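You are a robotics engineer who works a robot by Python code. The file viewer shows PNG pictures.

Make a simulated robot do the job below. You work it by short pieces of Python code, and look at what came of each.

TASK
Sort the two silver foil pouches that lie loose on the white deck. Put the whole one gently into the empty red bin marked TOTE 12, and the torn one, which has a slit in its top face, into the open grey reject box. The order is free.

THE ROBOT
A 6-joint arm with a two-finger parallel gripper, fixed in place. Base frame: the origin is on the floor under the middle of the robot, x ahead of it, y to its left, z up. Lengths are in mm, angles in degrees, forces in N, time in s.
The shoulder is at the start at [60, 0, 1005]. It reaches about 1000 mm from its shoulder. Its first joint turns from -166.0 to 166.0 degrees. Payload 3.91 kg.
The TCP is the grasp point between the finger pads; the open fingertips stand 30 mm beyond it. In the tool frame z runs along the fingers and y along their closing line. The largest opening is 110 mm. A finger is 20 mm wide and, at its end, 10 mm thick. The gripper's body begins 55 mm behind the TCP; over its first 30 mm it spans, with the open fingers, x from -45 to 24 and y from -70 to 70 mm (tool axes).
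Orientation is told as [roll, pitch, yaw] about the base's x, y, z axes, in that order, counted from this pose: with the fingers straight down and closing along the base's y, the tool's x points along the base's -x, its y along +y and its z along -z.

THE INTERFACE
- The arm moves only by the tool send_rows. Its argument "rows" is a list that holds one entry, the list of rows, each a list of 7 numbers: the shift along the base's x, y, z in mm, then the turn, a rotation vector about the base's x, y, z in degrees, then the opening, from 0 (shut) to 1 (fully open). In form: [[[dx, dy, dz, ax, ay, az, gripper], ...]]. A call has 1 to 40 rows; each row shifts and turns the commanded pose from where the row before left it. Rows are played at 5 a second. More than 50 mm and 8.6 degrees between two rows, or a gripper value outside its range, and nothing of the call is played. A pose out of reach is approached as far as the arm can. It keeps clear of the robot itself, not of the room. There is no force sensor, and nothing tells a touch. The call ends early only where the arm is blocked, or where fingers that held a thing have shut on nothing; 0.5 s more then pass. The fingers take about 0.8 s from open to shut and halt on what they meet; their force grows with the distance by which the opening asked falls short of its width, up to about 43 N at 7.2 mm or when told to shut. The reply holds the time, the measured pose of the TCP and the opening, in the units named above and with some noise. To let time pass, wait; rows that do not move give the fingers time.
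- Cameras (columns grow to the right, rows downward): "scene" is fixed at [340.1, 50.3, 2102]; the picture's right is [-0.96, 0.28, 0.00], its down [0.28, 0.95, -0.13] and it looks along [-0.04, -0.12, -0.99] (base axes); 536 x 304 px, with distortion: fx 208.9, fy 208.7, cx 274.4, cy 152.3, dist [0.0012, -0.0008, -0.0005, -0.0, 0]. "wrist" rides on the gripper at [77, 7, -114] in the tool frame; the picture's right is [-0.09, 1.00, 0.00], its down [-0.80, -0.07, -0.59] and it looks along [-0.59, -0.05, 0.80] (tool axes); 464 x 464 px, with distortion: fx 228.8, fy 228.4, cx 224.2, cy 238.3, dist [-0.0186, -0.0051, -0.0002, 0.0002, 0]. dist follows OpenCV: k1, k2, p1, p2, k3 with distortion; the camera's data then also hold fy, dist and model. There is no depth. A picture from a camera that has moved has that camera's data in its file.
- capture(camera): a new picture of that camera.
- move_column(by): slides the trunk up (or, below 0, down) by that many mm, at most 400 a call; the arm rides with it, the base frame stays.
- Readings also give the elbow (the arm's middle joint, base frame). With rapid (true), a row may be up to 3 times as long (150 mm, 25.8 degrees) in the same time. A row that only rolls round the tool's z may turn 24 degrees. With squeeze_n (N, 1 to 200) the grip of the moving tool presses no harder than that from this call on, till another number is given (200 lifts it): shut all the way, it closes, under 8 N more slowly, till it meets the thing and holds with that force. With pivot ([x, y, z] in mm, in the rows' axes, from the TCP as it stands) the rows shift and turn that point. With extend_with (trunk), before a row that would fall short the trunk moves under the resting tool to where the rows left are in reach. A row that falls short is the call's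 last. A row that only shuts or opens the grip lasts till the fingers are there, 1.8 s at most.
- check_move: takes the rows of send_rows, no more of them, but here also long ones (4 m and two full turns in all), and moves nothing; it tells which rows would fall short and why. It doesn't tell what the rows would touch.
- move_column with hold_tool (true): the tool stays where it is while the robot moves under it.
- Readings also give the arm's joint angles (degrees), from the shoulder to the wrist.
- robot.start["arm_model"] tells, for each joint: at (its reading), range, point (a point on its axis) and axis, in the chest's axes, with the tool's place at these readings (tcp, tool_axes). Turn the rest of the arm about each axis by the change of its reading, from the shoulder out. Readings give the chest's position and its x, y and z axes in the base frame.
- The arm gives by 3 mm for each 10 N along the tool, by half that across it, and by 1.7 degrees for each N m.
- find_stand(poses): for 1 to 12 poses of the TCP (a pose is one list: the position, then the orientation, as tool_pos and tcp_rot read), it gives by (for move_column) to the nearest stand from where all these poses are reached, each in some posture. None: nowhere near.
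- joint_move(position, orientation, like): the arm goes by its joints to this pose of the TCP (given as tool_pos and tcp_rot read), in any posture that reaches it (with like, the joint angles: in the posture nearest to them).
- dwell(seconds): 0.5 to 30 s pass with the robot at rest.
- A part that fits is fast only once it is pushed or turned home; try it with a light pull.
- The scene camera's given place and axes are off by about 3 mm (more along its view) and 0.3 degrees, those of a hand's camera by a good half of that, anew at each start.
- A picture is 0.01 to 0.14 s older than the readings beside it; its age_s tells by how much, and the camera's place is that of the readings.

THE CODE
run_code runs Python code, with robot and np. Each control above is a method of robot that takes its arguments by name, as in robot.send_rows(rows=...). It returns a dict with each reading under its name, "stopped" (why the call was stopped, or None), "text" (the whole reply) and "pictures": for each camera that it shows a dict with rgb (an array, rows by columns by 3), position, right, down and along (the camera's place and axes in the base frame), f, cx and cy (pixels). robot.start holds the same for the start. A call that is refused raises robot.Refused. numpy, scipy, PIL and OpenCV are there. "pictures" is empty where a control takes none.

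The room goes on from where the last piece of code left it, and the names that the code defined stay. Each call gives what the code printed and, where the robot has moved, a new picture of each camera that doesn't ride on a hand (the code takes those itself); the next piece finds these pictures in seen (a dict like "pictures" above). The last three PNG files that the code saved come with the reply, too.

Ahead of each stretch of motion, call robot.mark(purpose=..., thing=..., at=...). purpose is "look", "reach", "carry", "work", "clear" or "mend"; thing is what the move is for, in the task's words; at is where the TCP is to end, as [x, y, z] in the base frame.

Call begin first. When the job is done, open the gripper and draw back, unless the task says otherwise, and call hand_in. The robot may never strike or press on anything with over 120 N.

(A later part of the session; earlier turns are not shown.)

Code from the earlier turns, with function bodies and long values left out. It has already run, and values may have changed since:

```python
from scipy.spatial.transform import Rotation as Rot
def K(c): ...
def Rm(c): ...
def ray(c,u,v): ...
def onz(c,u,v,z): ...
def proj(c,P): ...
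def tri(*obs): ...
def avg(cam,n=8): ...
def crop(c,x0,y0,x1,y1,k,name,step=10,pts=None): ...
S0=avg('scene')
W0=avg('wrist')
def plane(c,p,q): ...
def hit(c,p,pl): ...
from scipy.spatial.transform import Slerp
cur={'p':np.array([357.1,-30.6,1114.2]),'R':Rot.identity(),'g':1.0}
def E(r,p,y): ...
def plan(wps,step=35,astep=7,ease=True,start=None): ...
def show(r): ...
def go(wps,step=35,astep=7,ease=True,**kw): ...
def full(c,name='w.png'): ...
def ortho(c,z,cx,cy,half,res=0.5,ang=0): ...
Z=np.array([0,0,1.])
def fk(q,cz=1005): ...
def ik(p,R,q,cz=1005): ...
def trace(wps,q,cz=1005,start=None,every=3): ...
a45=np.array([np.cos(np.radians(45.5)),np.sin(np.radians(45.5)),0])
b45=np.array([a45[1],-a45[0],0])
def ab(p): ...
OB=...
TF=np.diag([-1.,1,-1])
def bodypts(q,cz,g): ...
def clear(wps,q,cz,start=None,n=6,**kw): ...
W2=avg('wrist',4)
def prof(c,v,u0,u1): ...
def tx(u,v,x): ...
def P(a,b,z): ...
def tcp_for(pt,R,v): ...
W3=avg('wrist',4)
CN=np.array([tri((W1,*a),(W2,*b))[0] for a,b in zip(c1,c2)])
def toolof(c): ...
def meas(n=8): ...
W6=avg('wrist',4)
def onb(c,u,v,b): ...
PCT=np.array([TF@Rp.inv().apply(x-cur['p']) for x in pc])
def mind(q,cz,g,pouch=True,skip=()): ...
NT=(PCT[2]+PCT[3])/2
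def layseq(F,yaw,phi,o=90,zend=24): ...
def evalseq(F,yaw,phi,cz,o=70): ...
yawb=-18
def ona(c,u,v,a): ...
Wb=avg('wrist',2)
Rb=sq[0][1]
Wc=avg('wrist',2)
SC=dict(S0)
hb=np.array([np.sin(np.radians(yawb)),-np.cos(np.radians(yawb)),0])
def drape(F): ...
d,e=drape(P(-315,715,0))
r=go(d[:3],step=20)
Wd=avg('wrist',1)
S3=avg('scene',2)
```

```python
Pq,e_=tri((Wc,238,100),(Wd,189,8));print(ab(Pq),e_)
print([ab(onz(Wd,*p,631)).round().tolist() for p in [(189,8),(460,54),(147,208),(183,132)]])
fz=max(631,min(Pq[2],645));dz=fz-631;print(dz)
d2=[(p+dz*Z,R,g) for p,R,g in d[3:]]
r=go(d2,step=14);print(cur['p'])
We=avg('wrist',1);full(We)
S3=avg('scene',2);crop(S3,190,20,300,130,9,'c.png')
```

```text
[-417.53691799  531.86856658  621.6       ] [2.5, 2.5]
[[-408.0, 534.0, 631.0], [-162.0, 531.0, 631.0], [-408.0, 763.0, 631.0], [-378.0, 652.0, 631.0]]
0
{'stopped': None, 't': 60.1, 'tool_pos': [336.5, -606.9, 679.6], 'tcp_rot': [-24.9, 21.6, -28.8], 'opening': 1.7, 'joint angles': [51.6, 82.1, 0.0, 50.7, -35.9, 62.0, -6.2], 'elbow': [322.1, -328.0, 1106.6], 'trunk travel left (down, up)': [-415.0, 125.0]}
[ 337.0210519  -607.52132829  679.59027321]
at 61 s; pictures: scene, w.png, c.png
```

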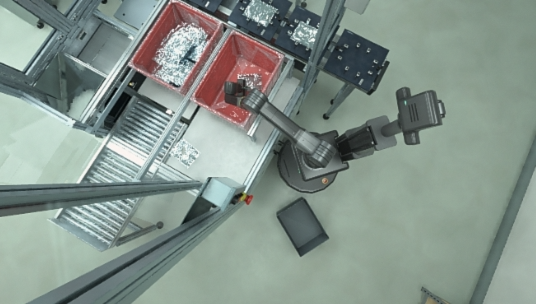

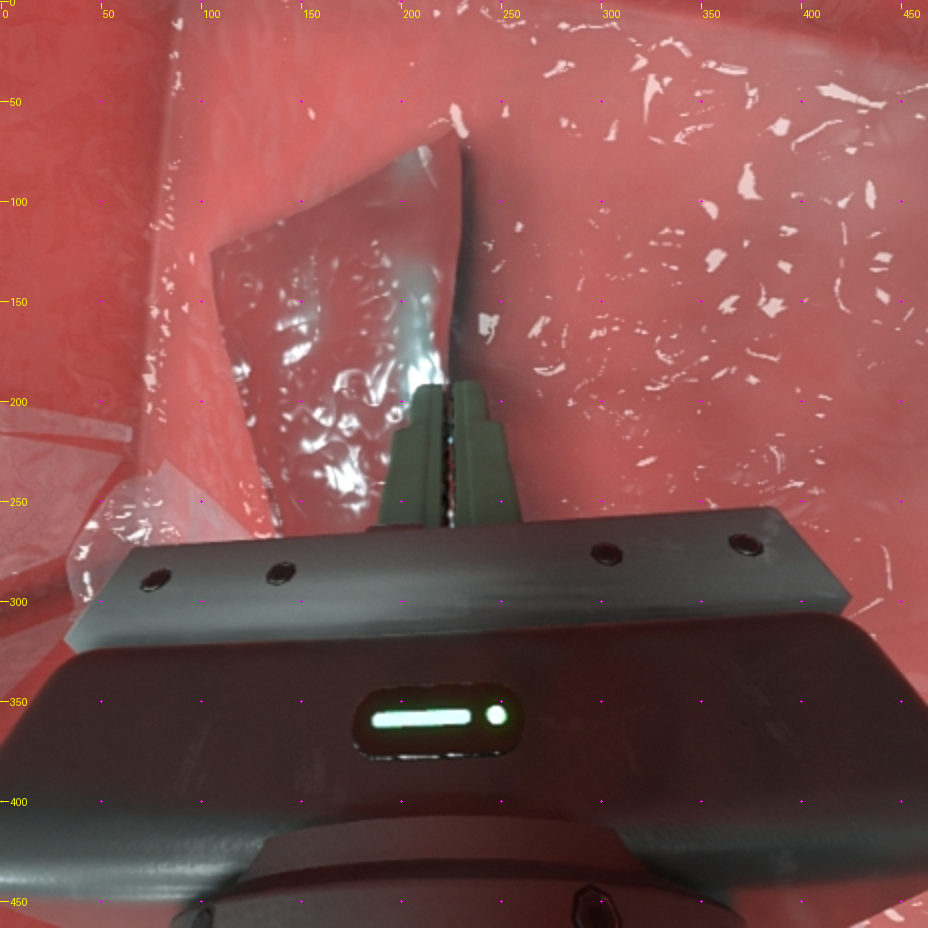

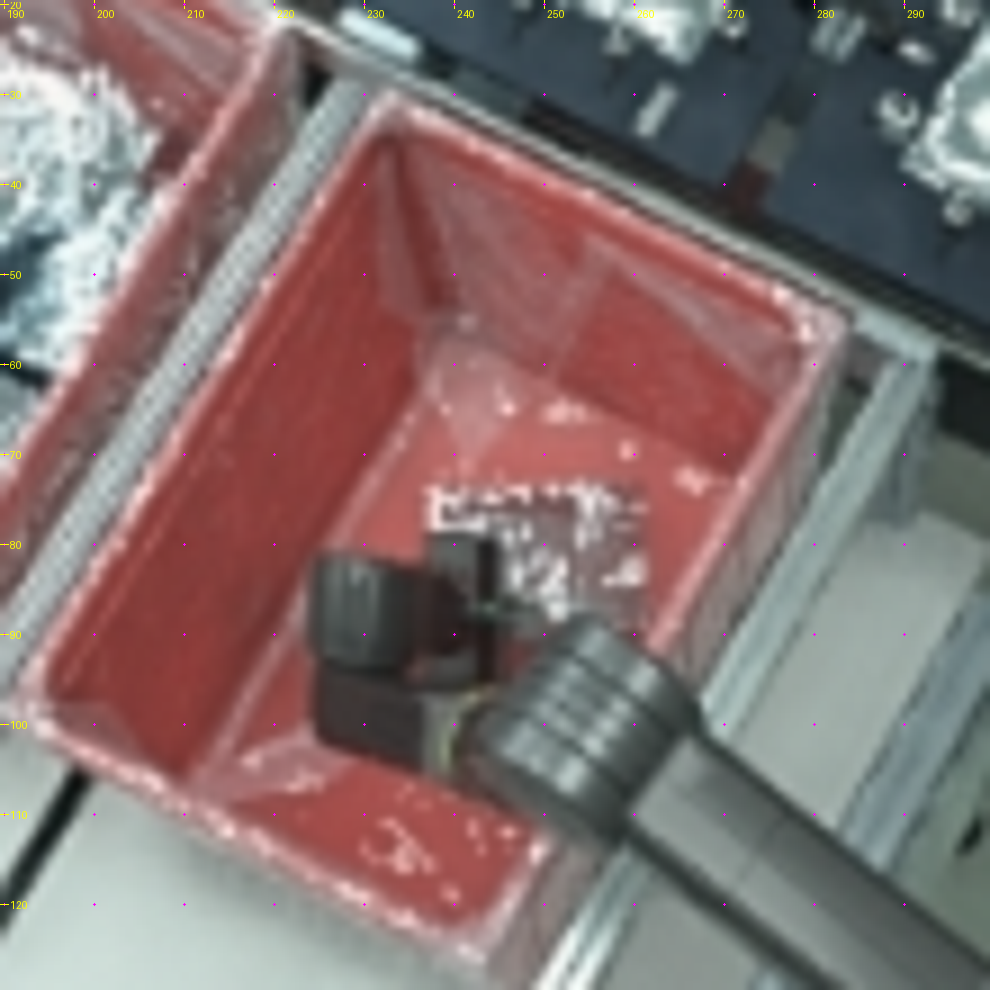

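```python
up=e[1][0]+30*a45-15*b45;up[2]=950
wps=[(e[1][0]+60*Z,Rb,.3),(up,Rb,.5)]
clear(e[1:]+wps,r['joint angles'],1000,n=3)
robot.mark(purpose='clear',thing='whole silver foil pouch',at=up.round().tolist())
r=robot.send_rows(rows=[[[0,0,0,0,0,0,.27]]]);cur['g']=.27
r=go([(e[0][0]-22*hb+4*Z,Rb,.27)],step=8,ease=False)
Wf=avg('wrist',1);full(Wf,'a.png')
```

```text
('fing', 'binfloor') (19, [341.0, -596.0, 686.0])
('fing', 'deck') (24, [341.0, -596.0, 686.0])
('fore', 'binN') (29, [341.0, -596.0, 686.0])
q end [ 47.  55.  -0.  60. -31.  79. -14.]
{'stopped': None, 't': 63.0, 'tool_pos': [343.7, -586.3, 684.5], 'tcp_rot': [-24.8, 21.6, -28.7], 'opening': 29.4, 'joint angles': [50.1, 80.4, 0.0, 54.5, -35.9, 61.0, -3.9], 'elbow': [326.7, -320.4, 1121.6], 'trunk travel left (down, up)': [-415.0, 125.0]}
at 63 s; pictures: scene, a.png
```

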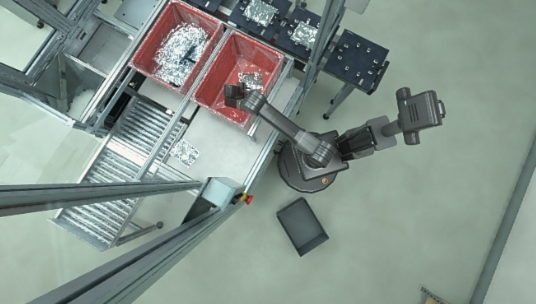

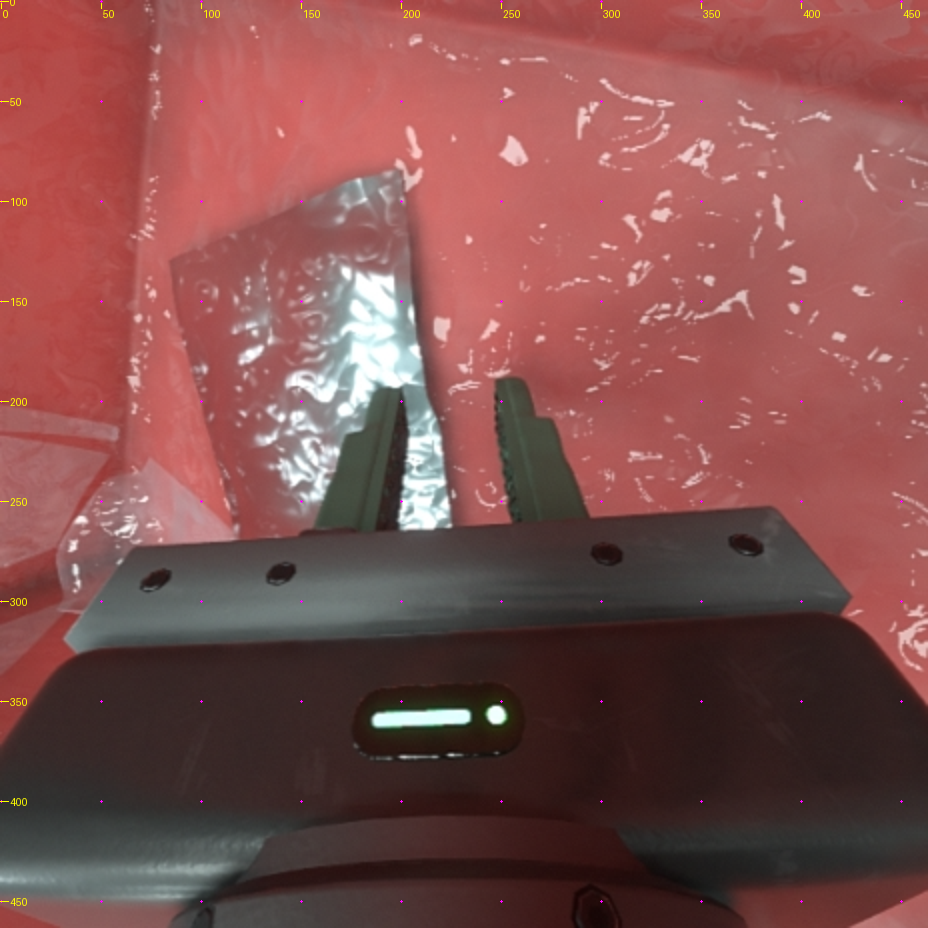

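```python
CF=np.array([onz(SC,*p,633) for p in [(182,137.5),(200.3,152.5),(187,168.5),(168.3,152.5)]]);print(ab(CF).round(),ab(CF.mean(0)),CF.mean(0))
print([round(np.linalg.norm(CF[i]-CF[i-1])) for i in range(4)])
print('W2 corners',ab(tri((SC,182,137.5),(W2,128.5,175.5))[0]),ab(tri((SC,200.3,152.5),(W2,150.5,197))[0]))
print('deck far edge',[ab(onz(SC,*p,626)).round() for p in [(199,106),(166,163)]],[ab(onz(W3,*p,626)).round() for p in [(92,138),(140,234)]])
print('rail2',[ab(onz(SC,*p,850)).round() for p in [(226.5,28),(136,178),(141,180)]],onb(W2,22,80,890),onb(W2,108,268,890),onb(W2,96,270,890))
print('deck +a edge',[ab(onz(SC,*p,626)).round() for p in [(166,164),(191,179)]])
print('ctrl',[ab(onz(SC,*p,1250)).round() for p in [(207.5,176.5),(235.5,188)]])
crop(SC,160,125,215,180,16,'a.png')
```

```text
[[326. 913. 633.]
 [357. 742. 633.]
 [499. 767. 633.]
 [464. 942. 633.]] [411.37526507 841.09275684 633.        ] [ 888.24652099 -296.11611283  633.        ]
[141, 173, 144, 179]
W2 corners [330.90839255 910.9888999  632.2       ] [354.20663228 745.08651286 629.6       ]
deck far edge [array([ 66., 927., 626.]), array([536., 921., 626.])] [array([ 85., 912., 626.]), array([277., 916., 626.])]
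rail2 [array([-441.,  927.,  850.]), array([656., 923., 850.]), array([652., 890., 850.])] [ 96.5 890.  766.4] [577.6 890.  786.5] [566.6 890.  817.4]
deck +a edge [array([542., 917., 626.]), array([550., 707., 626.])]
ctrl [array([ 393.,  442., 1250.]), array([ 380.,  320., 1250.])]
at 63 s; pictures: a.png
```

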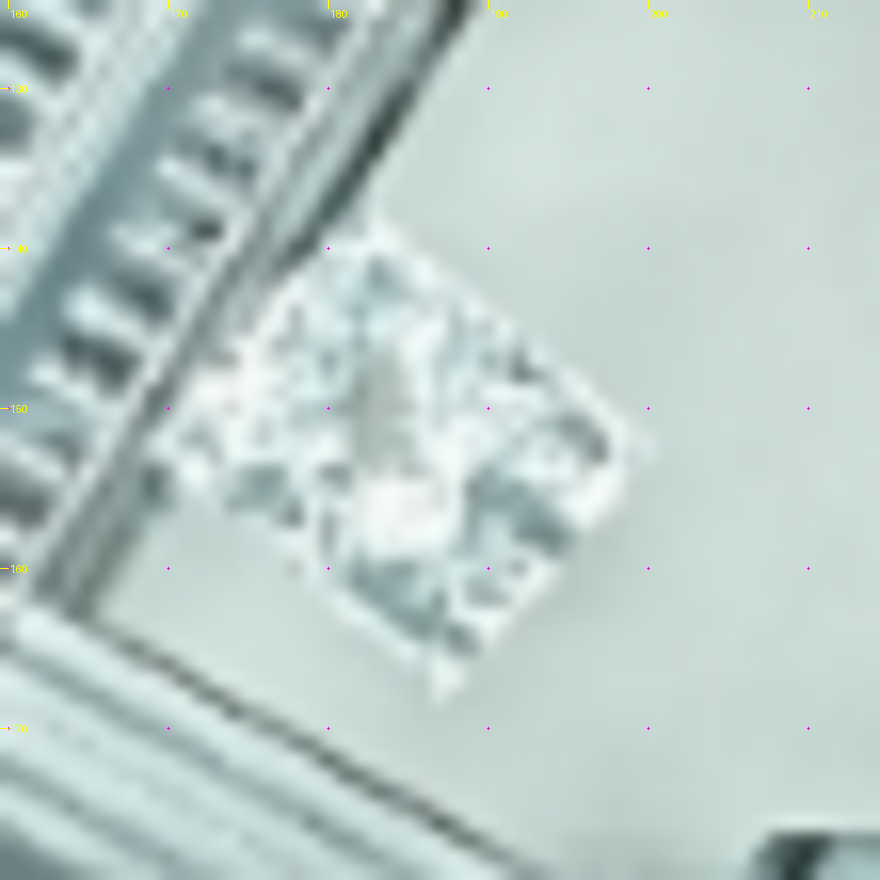

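```python
crop(W2,0,50,160,280,4,'a.png');crop(W3,0,110,160,340,4,'b.png');crop(W6,150,130,240,270,6,'c.png')
```

```text
at 63 s; pictures: a.png, b.png, c.png
```

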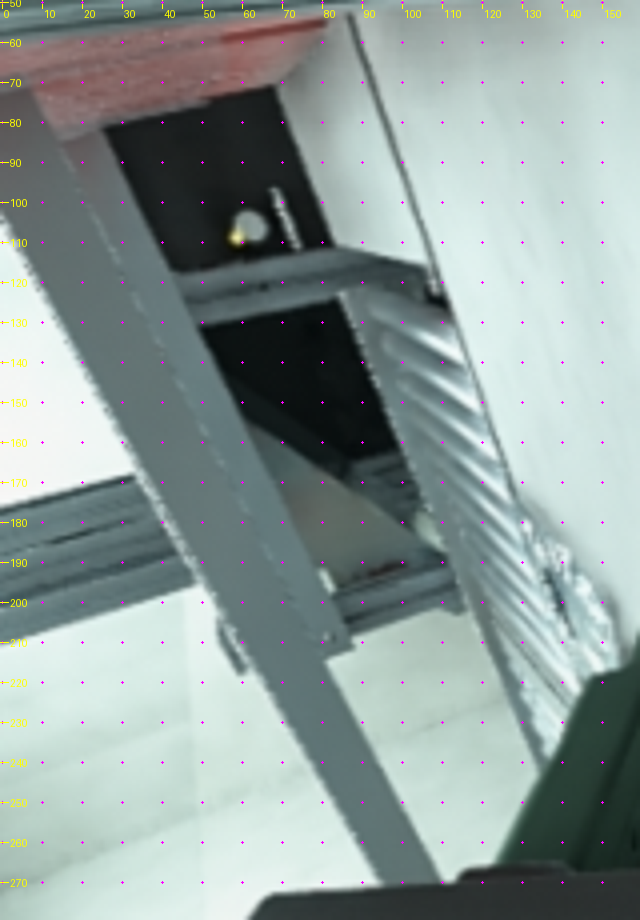

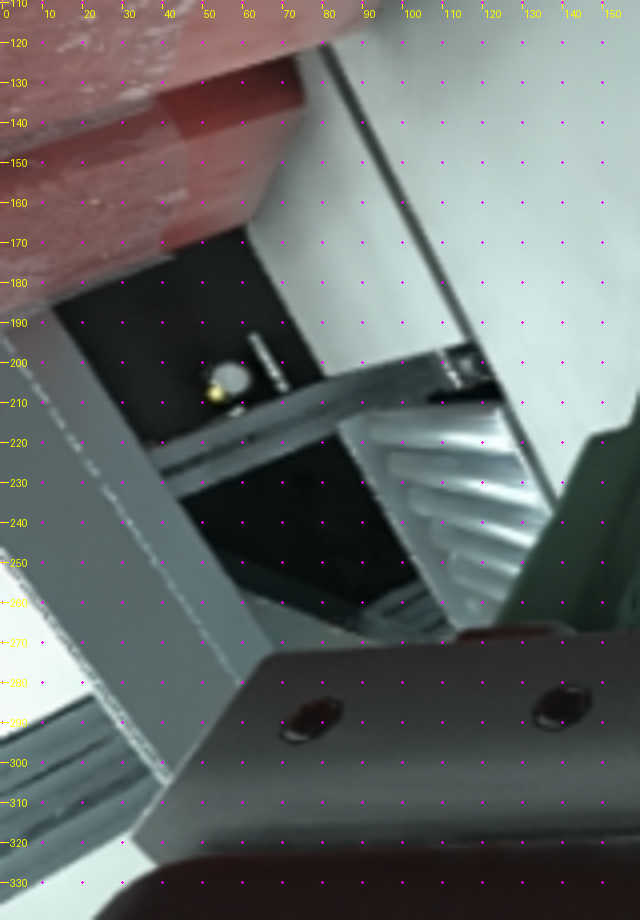

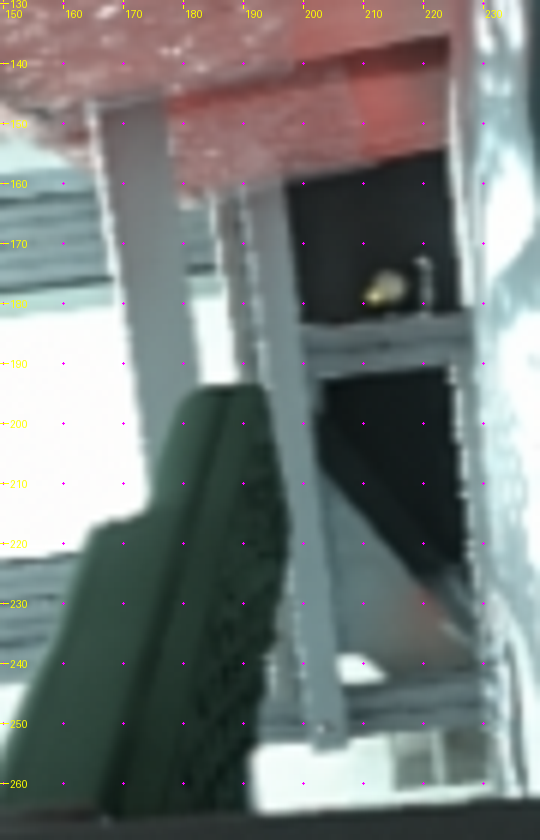

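```python
OB['rail2']=[(-470,670),(890,945),(780,852)];OB['deck']=[(-450,550),(373,918),(0,626)]
yawd=-25;Rd=E(0,-32,yawd);gd=.4;vd=[10,0,30];print(Rd.apply([0,0,-1]))
c_far=P(413,830,0)
above=tcp_for(c_far+(672+275)*Z,Rd,vd)
sl=Slerp([0,1],Rot.concatenate([Rb,Rd]))
up=cur['p']+35*a45;up[2]=945
wps=[(cur['p']+70*Z,Rb,.3),(up,sl(.12),.35),(P(-40,690,985),sl(.35),gd),(P(200,770,985),sl(.75),gd),(above,Rd,gd)]
print(robot.check_move(rows=[plan(wps)])['text'])
q=clear(wps,r['joint angles'],1000,n=6)
for cz in (1000,900,800,725): print(mind(q,cz,gd,False))
st=dict(p=above-275*Z,R=Rd,g=gd)
q=clear([(tcp_for(c_far+640*Z,Rd,vd),Rd,gd),(tcp_for(P(228,398,640),Rd,vd),Rd,gd)],q,725,start=st,n=8)
```

```text
[ 0.48026996 -0.22395356 -0.8480481 ]
every row is in reach
('fore', 'ctrl') (8, [875.0, -284.0, 978.0])
('fing', 'binfloor') (28, [344.0, -587.0, 698.0])
('fore', 'binL') (32, [344.0, -587.0, 698.0])
('fing', 'deck') (33, [344.0, -587.0, 698.0])
('fore', 'binN') (37, [344.0, -587.0, 698.0])
('fore', 'postB') (45, [875.0, -284.0, 978.0])
q end [13. 71.  0. 17. -7. 60. 13.]
(8, 'fore', 'ctrl')
(8, 'fore', 'ctrl')
(8, 'fore', 'ctrl')
(8, 'fore', 'ctrl')
('fore', 'ctrl') (-6, [703.0, -217.0, 671.0])
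('fing', 'deck') (14, [508.0, -141.0, 671.0])
('fing', 'frail') (30, [437.0, -113.0, 671.0])
('hand', 'ctrl') (33, [573.0, -166.0, 671.0])
('hand', 'rail2') (41, [875.0, -284.0, 689.0])
('wrist', 'ctrl') (43, [671.0, -204.0, 671.0])
('fore', 'postB') (45, [875.0, -284.0, 689.0])
('hand', 'post1') (50, [437.0, -113.0, 671.0])
q end [  17.   19.    0.  131. -106.    4.  113.]
at 63 s; pictures: scene
```

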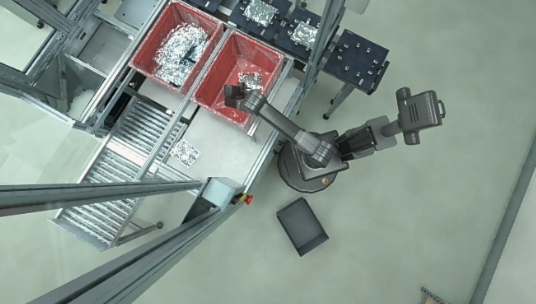

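```python
yawd=0;Rd=E(0,-34,yawd);gd=.36
c_far=P(408,830,0)
above=tcp_for(c_far+(672+275)*Z,Rd,vd)
sl=Slerp([0,1],Rot.concatenate([Rb,Rd]))
wps=[(cur['p']+70*Z,Rb,.3),(up,sl(.12),.33),(P(-40,690,985),sl(.4),gd),(P(200,770,985),sl(.85),gd),(above,Rd,gd)]
print(robot.check_move(rows=[plan(wps)])['text'],len(plan(wps)))
q=clear(wps,r['joint angles'],1000,n=6)
for cz in (1000,900,800,725): print(mind(q,cz,gd,False))
st=dict(p=above-275*Z,R=Rd,g=gd)
def dr(a,b,z,th): R=E(0,-th,yawd);return (tcp_for(P(a,b,z),R,vd),R,gd)
q=clear([dr(408,830,640,34),dr(290,750,640,30),dr(235,640,640,22),dr(225,398,640,10)],q,725,start=st,n=8)
```

```text
every row is in reach 26
('fing', 'binfloor') (28, [344.0, -587.0, 697.0])
('fore', 'binL') (32, [344.0, -587.0, 697.0])
('fing', 'deck') (33, [344.0, -587.0, 697.0])
('fore', 'binN') (37, [344.0, -587.0, 697.0])
('fore', 'ctrl') (49, [869.0, -291.0, 977.0])
('cam', 'binN') (54, [345.0, -586.0, 759.0])
q end [ 18.  70.  -0.  17.  11.  61. -21.]
(49, 'fore', 'ctrl')
(28, 'fing', 'rail2')
(12, 'hand', 'rail2')
(14, 'hand', 'rail2')
('cam', 'post1') (14, [576.0, -241.0, 671.0])
('fing', 'deck') (14, [446.0, -118.0, 671.0])
('hand', 'rail2') (24, [869.0, -291.0, 689.0])
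('wrist', 'rail1') (26, [551.0, -217.0, 671.0])
('fing', 'frail') (26, [446.0, -118.0, 671.0])
('hand', 'post1') (28, [501.0, -170.0, 671.0])
('wrist', 'post1') (33, [551.0, -217.0, 671.0])
('cam', 'binL') (39, [601.0, -264.0, 672.0])
q end [  9.  23.  -0. 107.   2.  41. -10.]
at 63 s; pictures: scene
```

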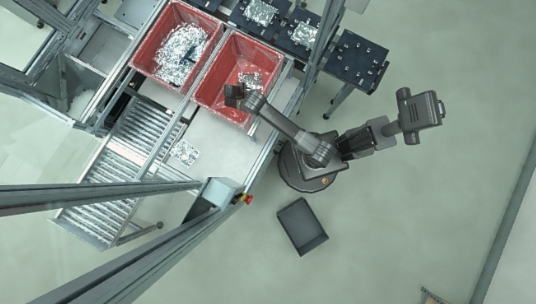

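```python
above=tcp_for(P(392,785,680+275),Rd,vd);wps[-1]=(above,Rd,gd);wps[-2]=(P(200,745,990),sl(.85),gd)
q=clear(wps,r['joint angles'],1000,n=5)
for cz in (1000,900,800,725): print(mind(q,cz,gd,False))
robot.mark(purpose='clear',thing='whole silver foil pouch',at=wps[0][0].round().tolist())
r=go(wps[:1],step=25,ease=False)
robot.mark(purpose='reach',thing='torn silver foil pouch',at=dr(408,830,641,34)[0].round().tolist())
r=go(wps[1:],step=38);print(cur['p'])
Wg=avg('wrist',3);full(Wg)
S4=avg('scene',4);crop(S4,150,20,330,220,6,'c.png')
```

```text
('fing', 'binfloor') (28, [344.0, -587.0, 698.0])
('fore', 'binL') (32, [344.0, -587.0, 698.0])
('fing', 'deck') (33, [344.0, -587.0, 698.0])
('fore', 'binN') (37, [344.0, -587.0, 698.0])
('fore', 'ctrl') (45, [826.0, -271.0, 985.0])
q end [ 17.  61.  -0.  35.  12.  52. -22.]
(45, 'fore', 'ctrl')
(45, 'fore', 'ctrl')
(45, 'fore', 'ctrl')
(45, 'fore', 'ctrl')
{'stopped': None, 't': 64.1, 'tool_pos': [342.6, -587.6, 753.3], 'tcp_rot': [-24.8, 21.6, -28.7], 'opening': 32.7, 'joint angles': [50.1, 73.1, 0.0, 57.5, -34.6, 64.6, -6.7], 'elbow': [314.2, -303.5, 1172.9], 'trunk travel left (down, up)': [-415.0, 125.0]}
{'stopped': None, 't': 69.5, 'tool_pos': [825.3, -268.7, 984.1], 'tcp_rot': [0.7, -33.8, -0.4], 'opening': 38.5, 'joint angles': [17.4, 60.2, 0.0, 35.6, 12.6, 52.3, -22.1], 'elbow': [392.0, -100.5, 1258.3], 'trunk travel left (down, up)': [-415.0, 125.0]}
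[ 826.17262281 -270.61959641  985.46305621]
at 70 s; pictures: scene, w.png, c.png
```

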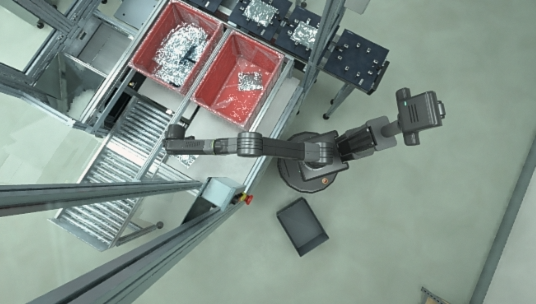

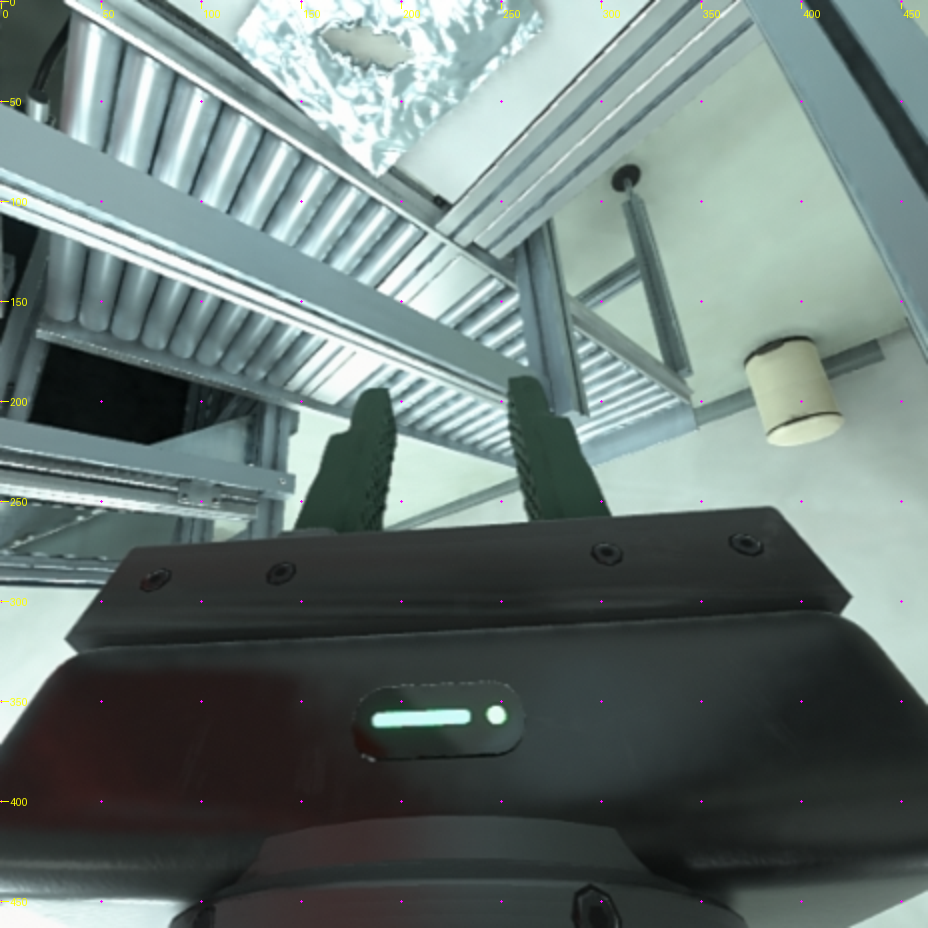

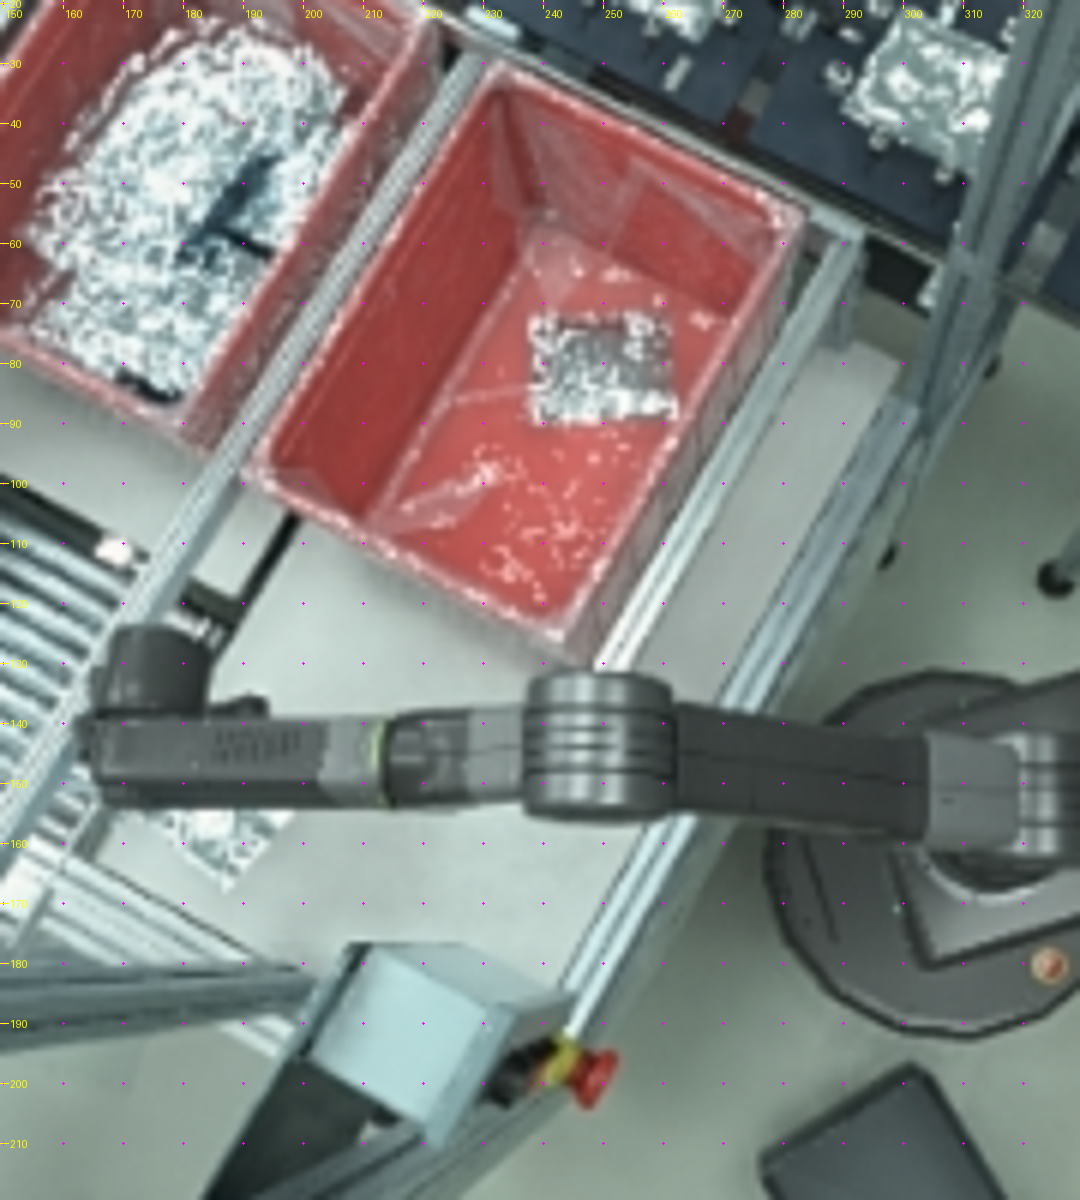

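```python
print('corners',[ab(onz(Wg,*p,633)).round().tolist() for p in [(116,22),(189,88),(272,12)]])
print('slit',[ab(onz(Wg,*p,643)).round().tolist() for p in [(158,13),(207,30),(180,10),(185,35)]])
print('rail2',onb(Wg,100,94,905),onb(Wg,100,128,905))
r=robot.move_column(by=-275);show(r);cur['p']=cur['p']-[0,0,275];print(cur['p'])
Wh=avg('wrist',3);full(Wh);print(toolof(Wh)[0])
```

```text
corners [[325.0, 913.0, 633.0], [461.0, 936.0, 633.0], [491.0, 767.0, 633.0]]
slit [[365.0, 863.0, 643.0], [430.0, 838.0, 643.0], [387.0, 842.0, 643.0], [408.0, 863.0, 643.0]]
rail2 [323.  905.  788.6] [329.1 905.  835.5]
{'stopped': None, 't': 73.3, 'tool_pos': [824.0, -271.1, 710.5], 'tcp_rot': [0.7, -33.8, -0.4], 'opening': 38.5, 'joint angles': [17.5, 60.2, 0.0, 35.4, 12.6, 52.5, -22.1], 'elbow': [391.8, -102.9, 981.1], 'trunk travel left (down, up)': [-140.0, 400.0]}
[ 826.17262281 -270.61959641  710.46305621]
[ 824.95241909 -271.53431605  709.72940174]
at 73 s; pictures: scene, w.png
```

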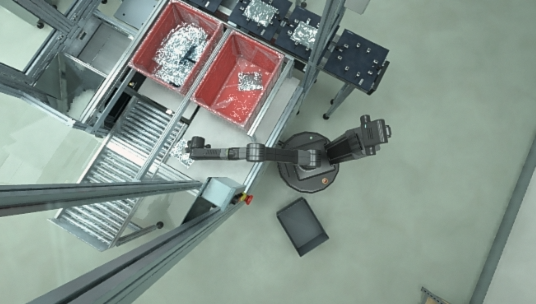

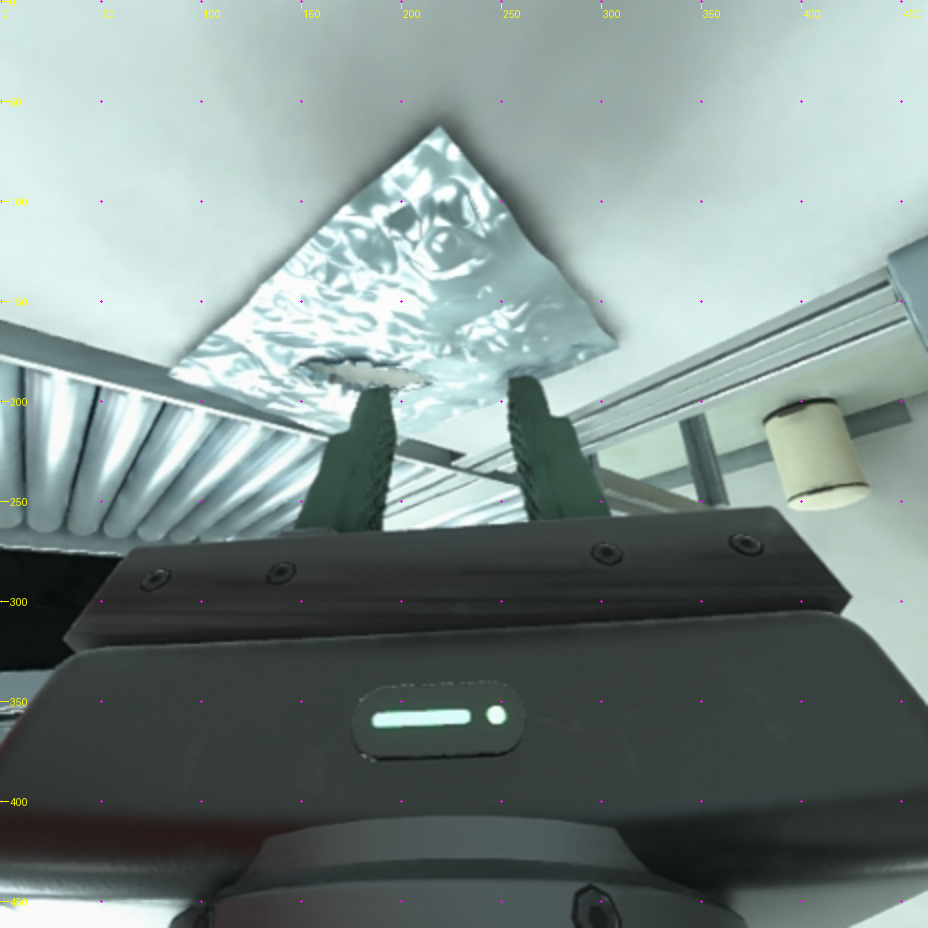

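```python
for a,b in [((116,22),(84,187)),((272,12),(310,173.5)),((158,13),(148,181)),((207,30),(216,191))]:
    Pq,e_=tri((Wg,*a),(Wh,*b));print(ab(Pq).round(1),e_)
print(ab(onz(Wh,219.5,62,633)))
cur['p']=cur['p']+[-1.5,-.5,-.4]
gd=.15
robot.mark(purpose='reach',thing='torn silver foil pouch',at=dr(412,819,641,34)[0].round().tolist())
r=go([dr(412,819,655,34),dr(412,819,641,34)],step=12);print(cur['p'])
Wi=avg('wrist',3);full(Wi);print(toolof(Wi)[0]);crop(Wi,140,130,310,260,7,'a.png')
```

```text
[325.1 914.9 629.8] [0.2, 0.2]
[492.2 767.4 631.1] [0.2, 0.2]
[368.7 867.  632.5] [1.6, 1.6]
[432.5 841.4 634.4] [0.1, 0.1]
[356.11117415 741.42648465 633.        ]
{'stopped': None, 't': 75.1, 'tool_pos': [863.6, -279.0, 669.6], 'tcp_rot': [0.8, -33.7, -0.4], 'opening': 16.5, 'joint angles': [17.2, 69.2, 0.0, 23.5, 12.1, 55.3, -21.0], 'elbow': [427.5, -116.5, 924.4], 'trunk travel left (down, up)': [-140.0, 400.0]}
[ 864.44132337 -280.18550241  671.46305621]
[ 864.96263577 -279.03349682  669.35429192]
at 75 s; pictures: scene, w.png, a.png
```

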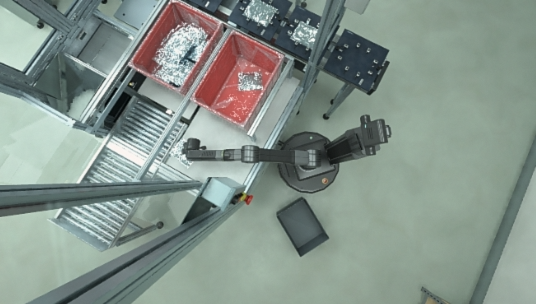

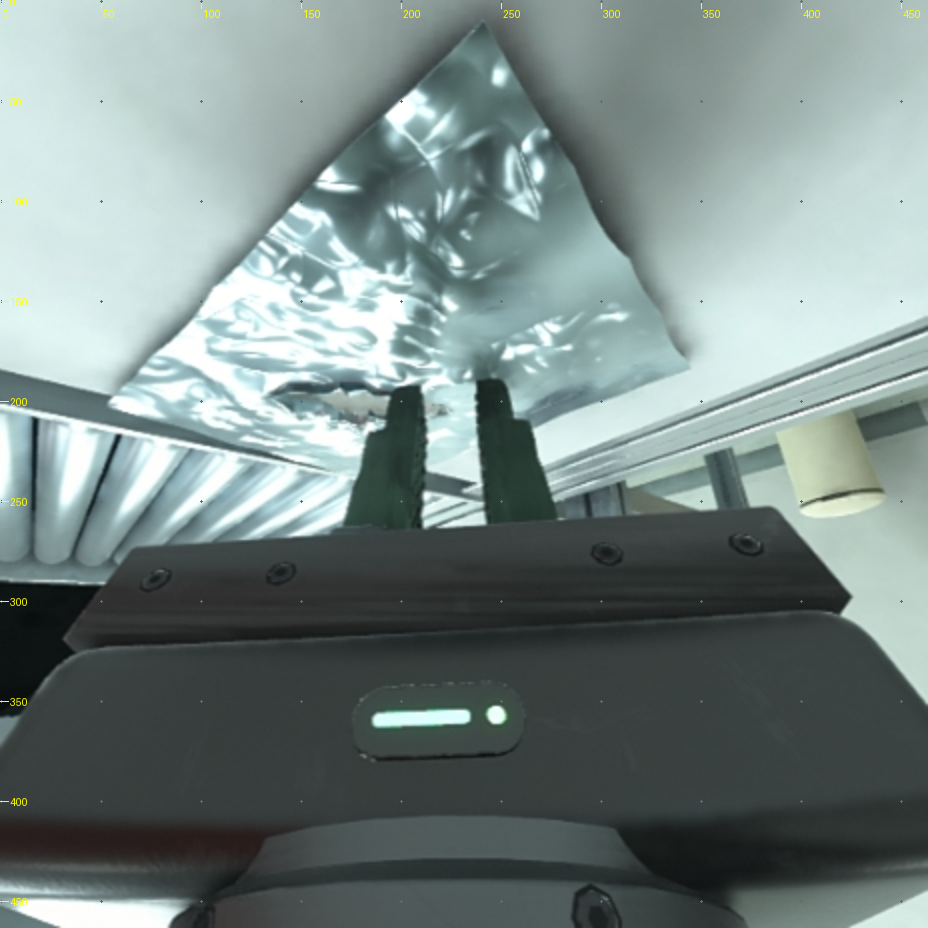

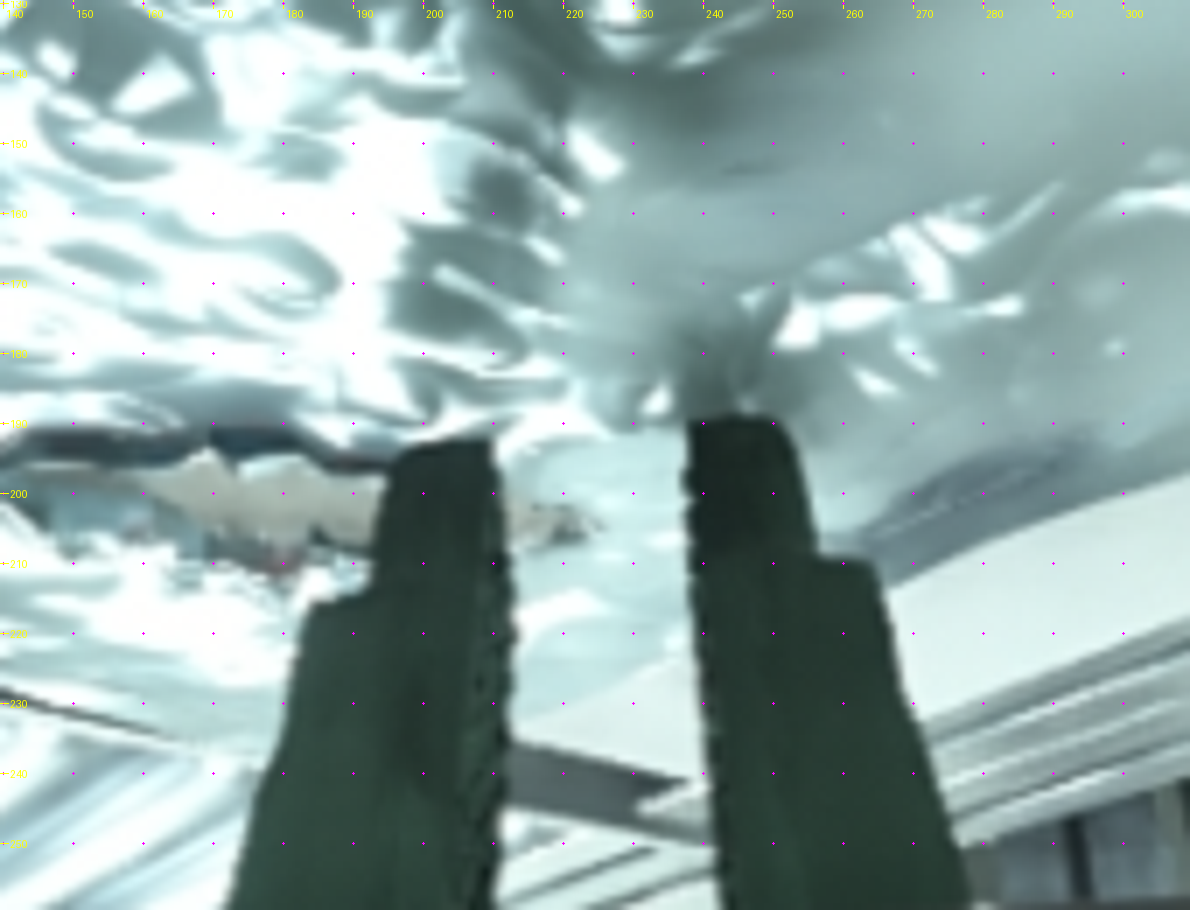

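```python
robot.mark(purpose='work',thing='torn silver foil pouch',at=dr(235,395,637,10)[0].round().tolist())
r=go([dr(412,819,637,34)],step=2,ease=False);print(cur['p'])
Wj0=avg('wrist',1);print(toolof(Wj0)[0])
r=go([dr(392,799,637,34)],step=8,ease=False);print(cur['p'])
Wj=avg('wrist',2);full(Wj);print(toolof(Wj)[0]);crop(Wj0,140,130,310,260,7,'a.png');full(Wj0,'b.png')
```

```text
{'stopped': None, 't': 75.6, 'tool_pos': [864.7, -278.2, 665.7], 'tcp_rot': [0.8, -33.6, -0.4], 'opening': 16.5, 'joint angles': [17.2, 69.4, 0.0, 23.8, 12.1, 54.9, -21.1], 'elbow': [429.0, -114.4, 924.1], 'trunk travel left (down, up)': [-140.0, 400.0]}
[ 864.44132337 -280.18550241  667.46305621]
[ 864.83427172 -279.6084979   667.29453675]
{'stopped': None, 't': 76.9, 'tool_pos': [837.0, -279.1, 666.4], 'tcp_rot': [0.8, -33.7, -0.5], 'opening': 16.5, 'joint angles': [17.9, 64.8, 0.0, 33.1, 13.4, 50.4, -23.3], 'elbow': [411.0, -112.0, 952.6], 'trunk travel left (down, up)': [-140.0, 400.0]}
[ 836.1581291  -280.43232611  667.46305621]
[ 837.06481934 -280.21921361  667.27063365]
at 77 s; pictures: scene, w.png, a.png, b.png
```

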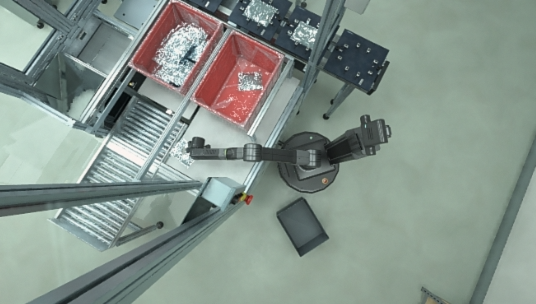

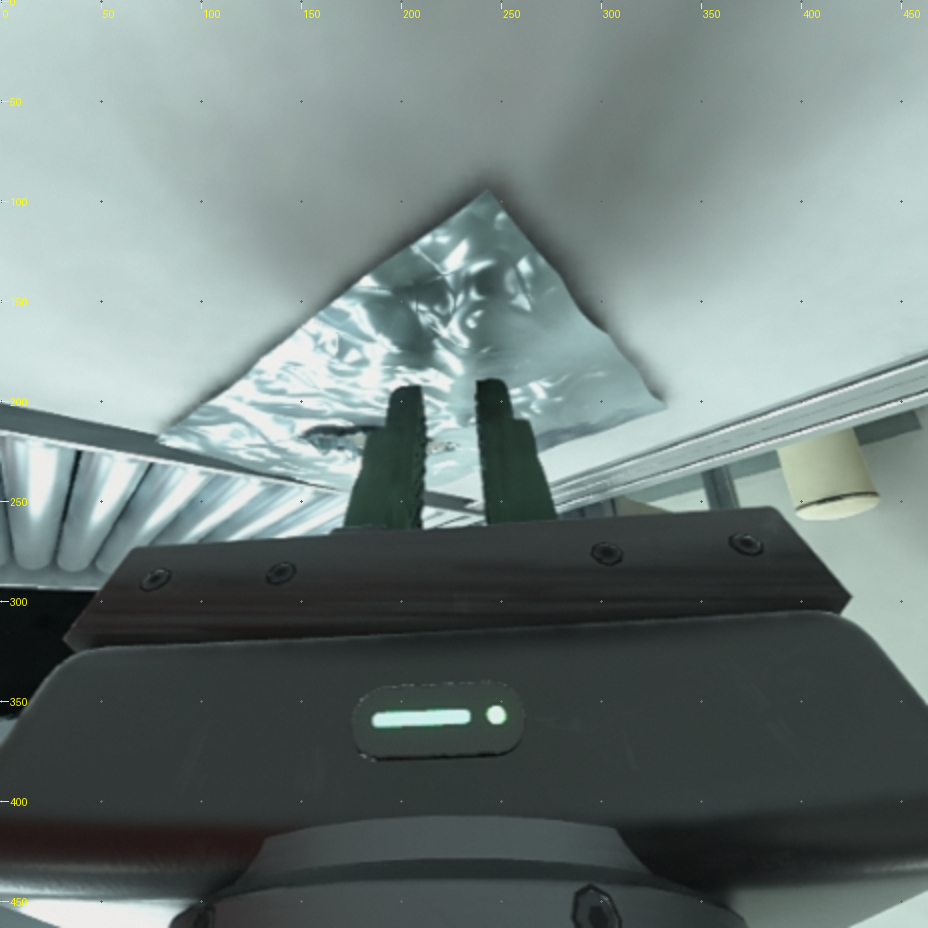

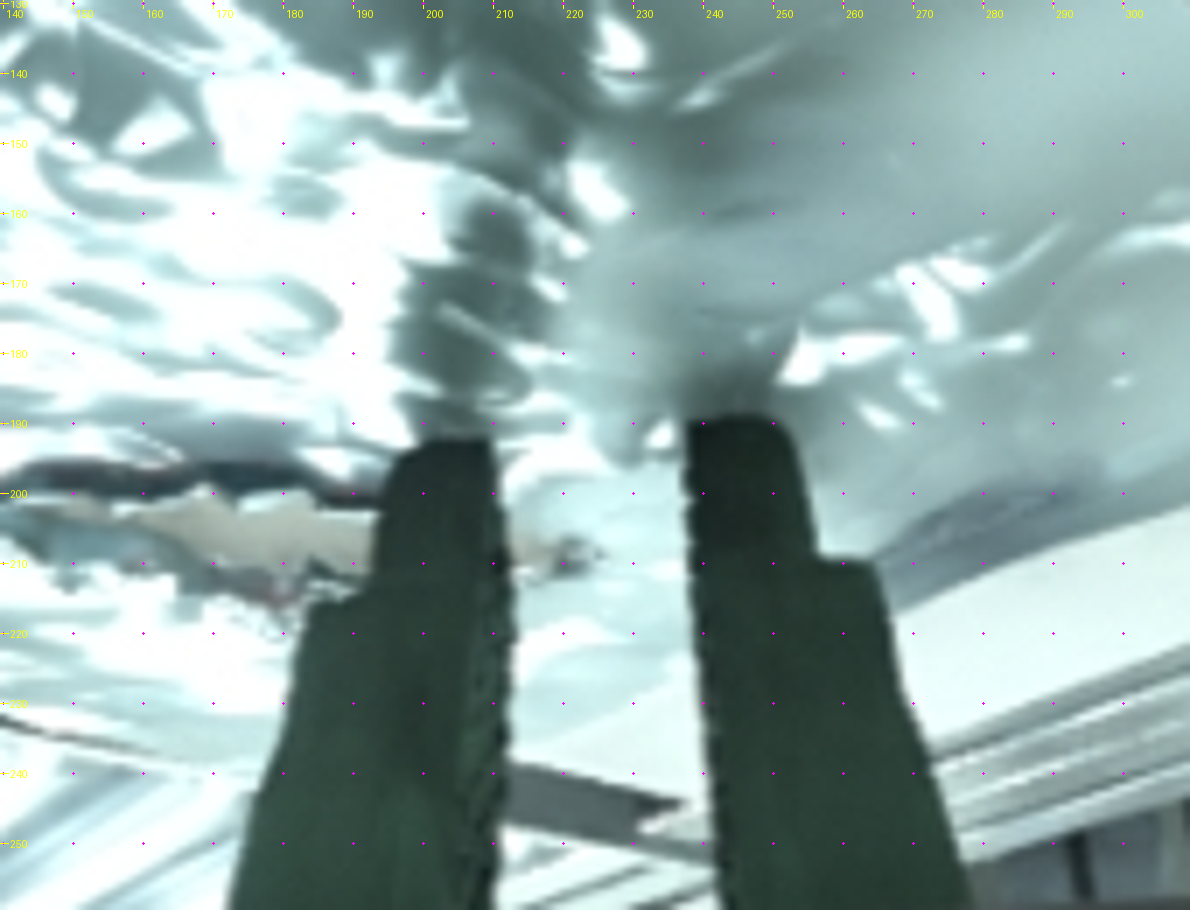

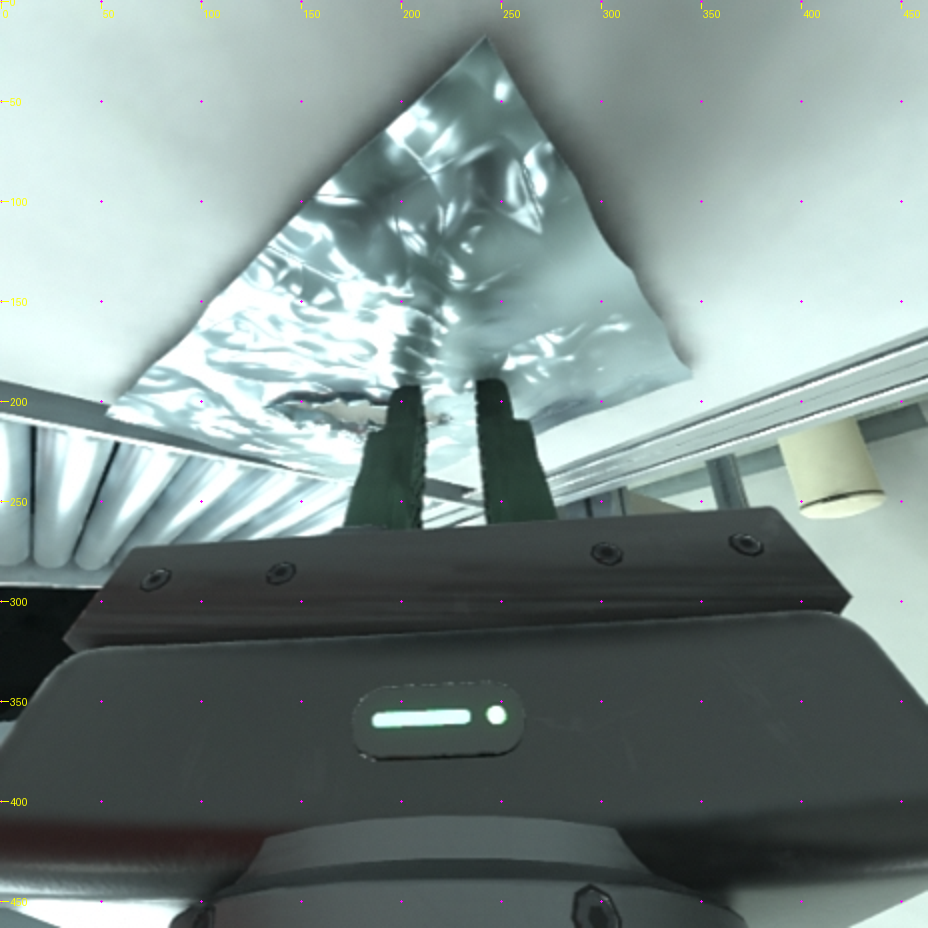

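```python
for a,b in [((241.5,9.5),(243.5,94)),((53,202),(77,219)),((345,183),(333,202.5))]:
    Pq,e_=tri((Wi,*a),(Wj,*b));print(ab(Pq).round(1),e_)
print(ab(tri((Wh,219.5,62),(Wi,241.5,9.5),(Wj,243.5,94))[0]),ab(tri((Wh,148,181),(Wi,131,196),(Wg,158,13))[0]))
robot.mark(purpose='mend',thing='torn silver foil pouch',at=dr(411,820,633,34)[0].round().tolist())
r=go([dr(411,820,639,34),dr(411,820,633,34)],step=8,ease=False);print(cur['p'])
Wk0=avg('wrist',1);print(toolof(Wk0)[0])
crop(Wk0,140,130,310,260,7,'a.png');full(Wk0,'b.png')
```

```text
[357.6 741.9 629.9] [0.4, 0.4]
[325.5 923.  625. ] [0.3, 0.3]
[493.8 767.6 627.9] [0.4, 0.4]
[356.99447963 741.64588687 631.2       ] [368.48830622 866.90885806 632.7       ]
{'stopped': None, 't': 78.1, 'tool_pos': [865.7, -279.8, 663.6], 'tcp_rot': [0.8, -33.6, -0.4], 'opening': 16.5, 'joint angles': [17.3, 69.9, 0.0, 23.3, 12.2, 55.0, -21.2], 'elbow': [427.7, -113.2, 919.3], 'trunk travel left (down, up)': [-140.0, 400.0]}
[ 864.45366456 -281.59966212  663.46305621]
[ 866.43440744 -280.99996392  663.93881718]
at 78 s; pictures: scene, a.png, b.png
```

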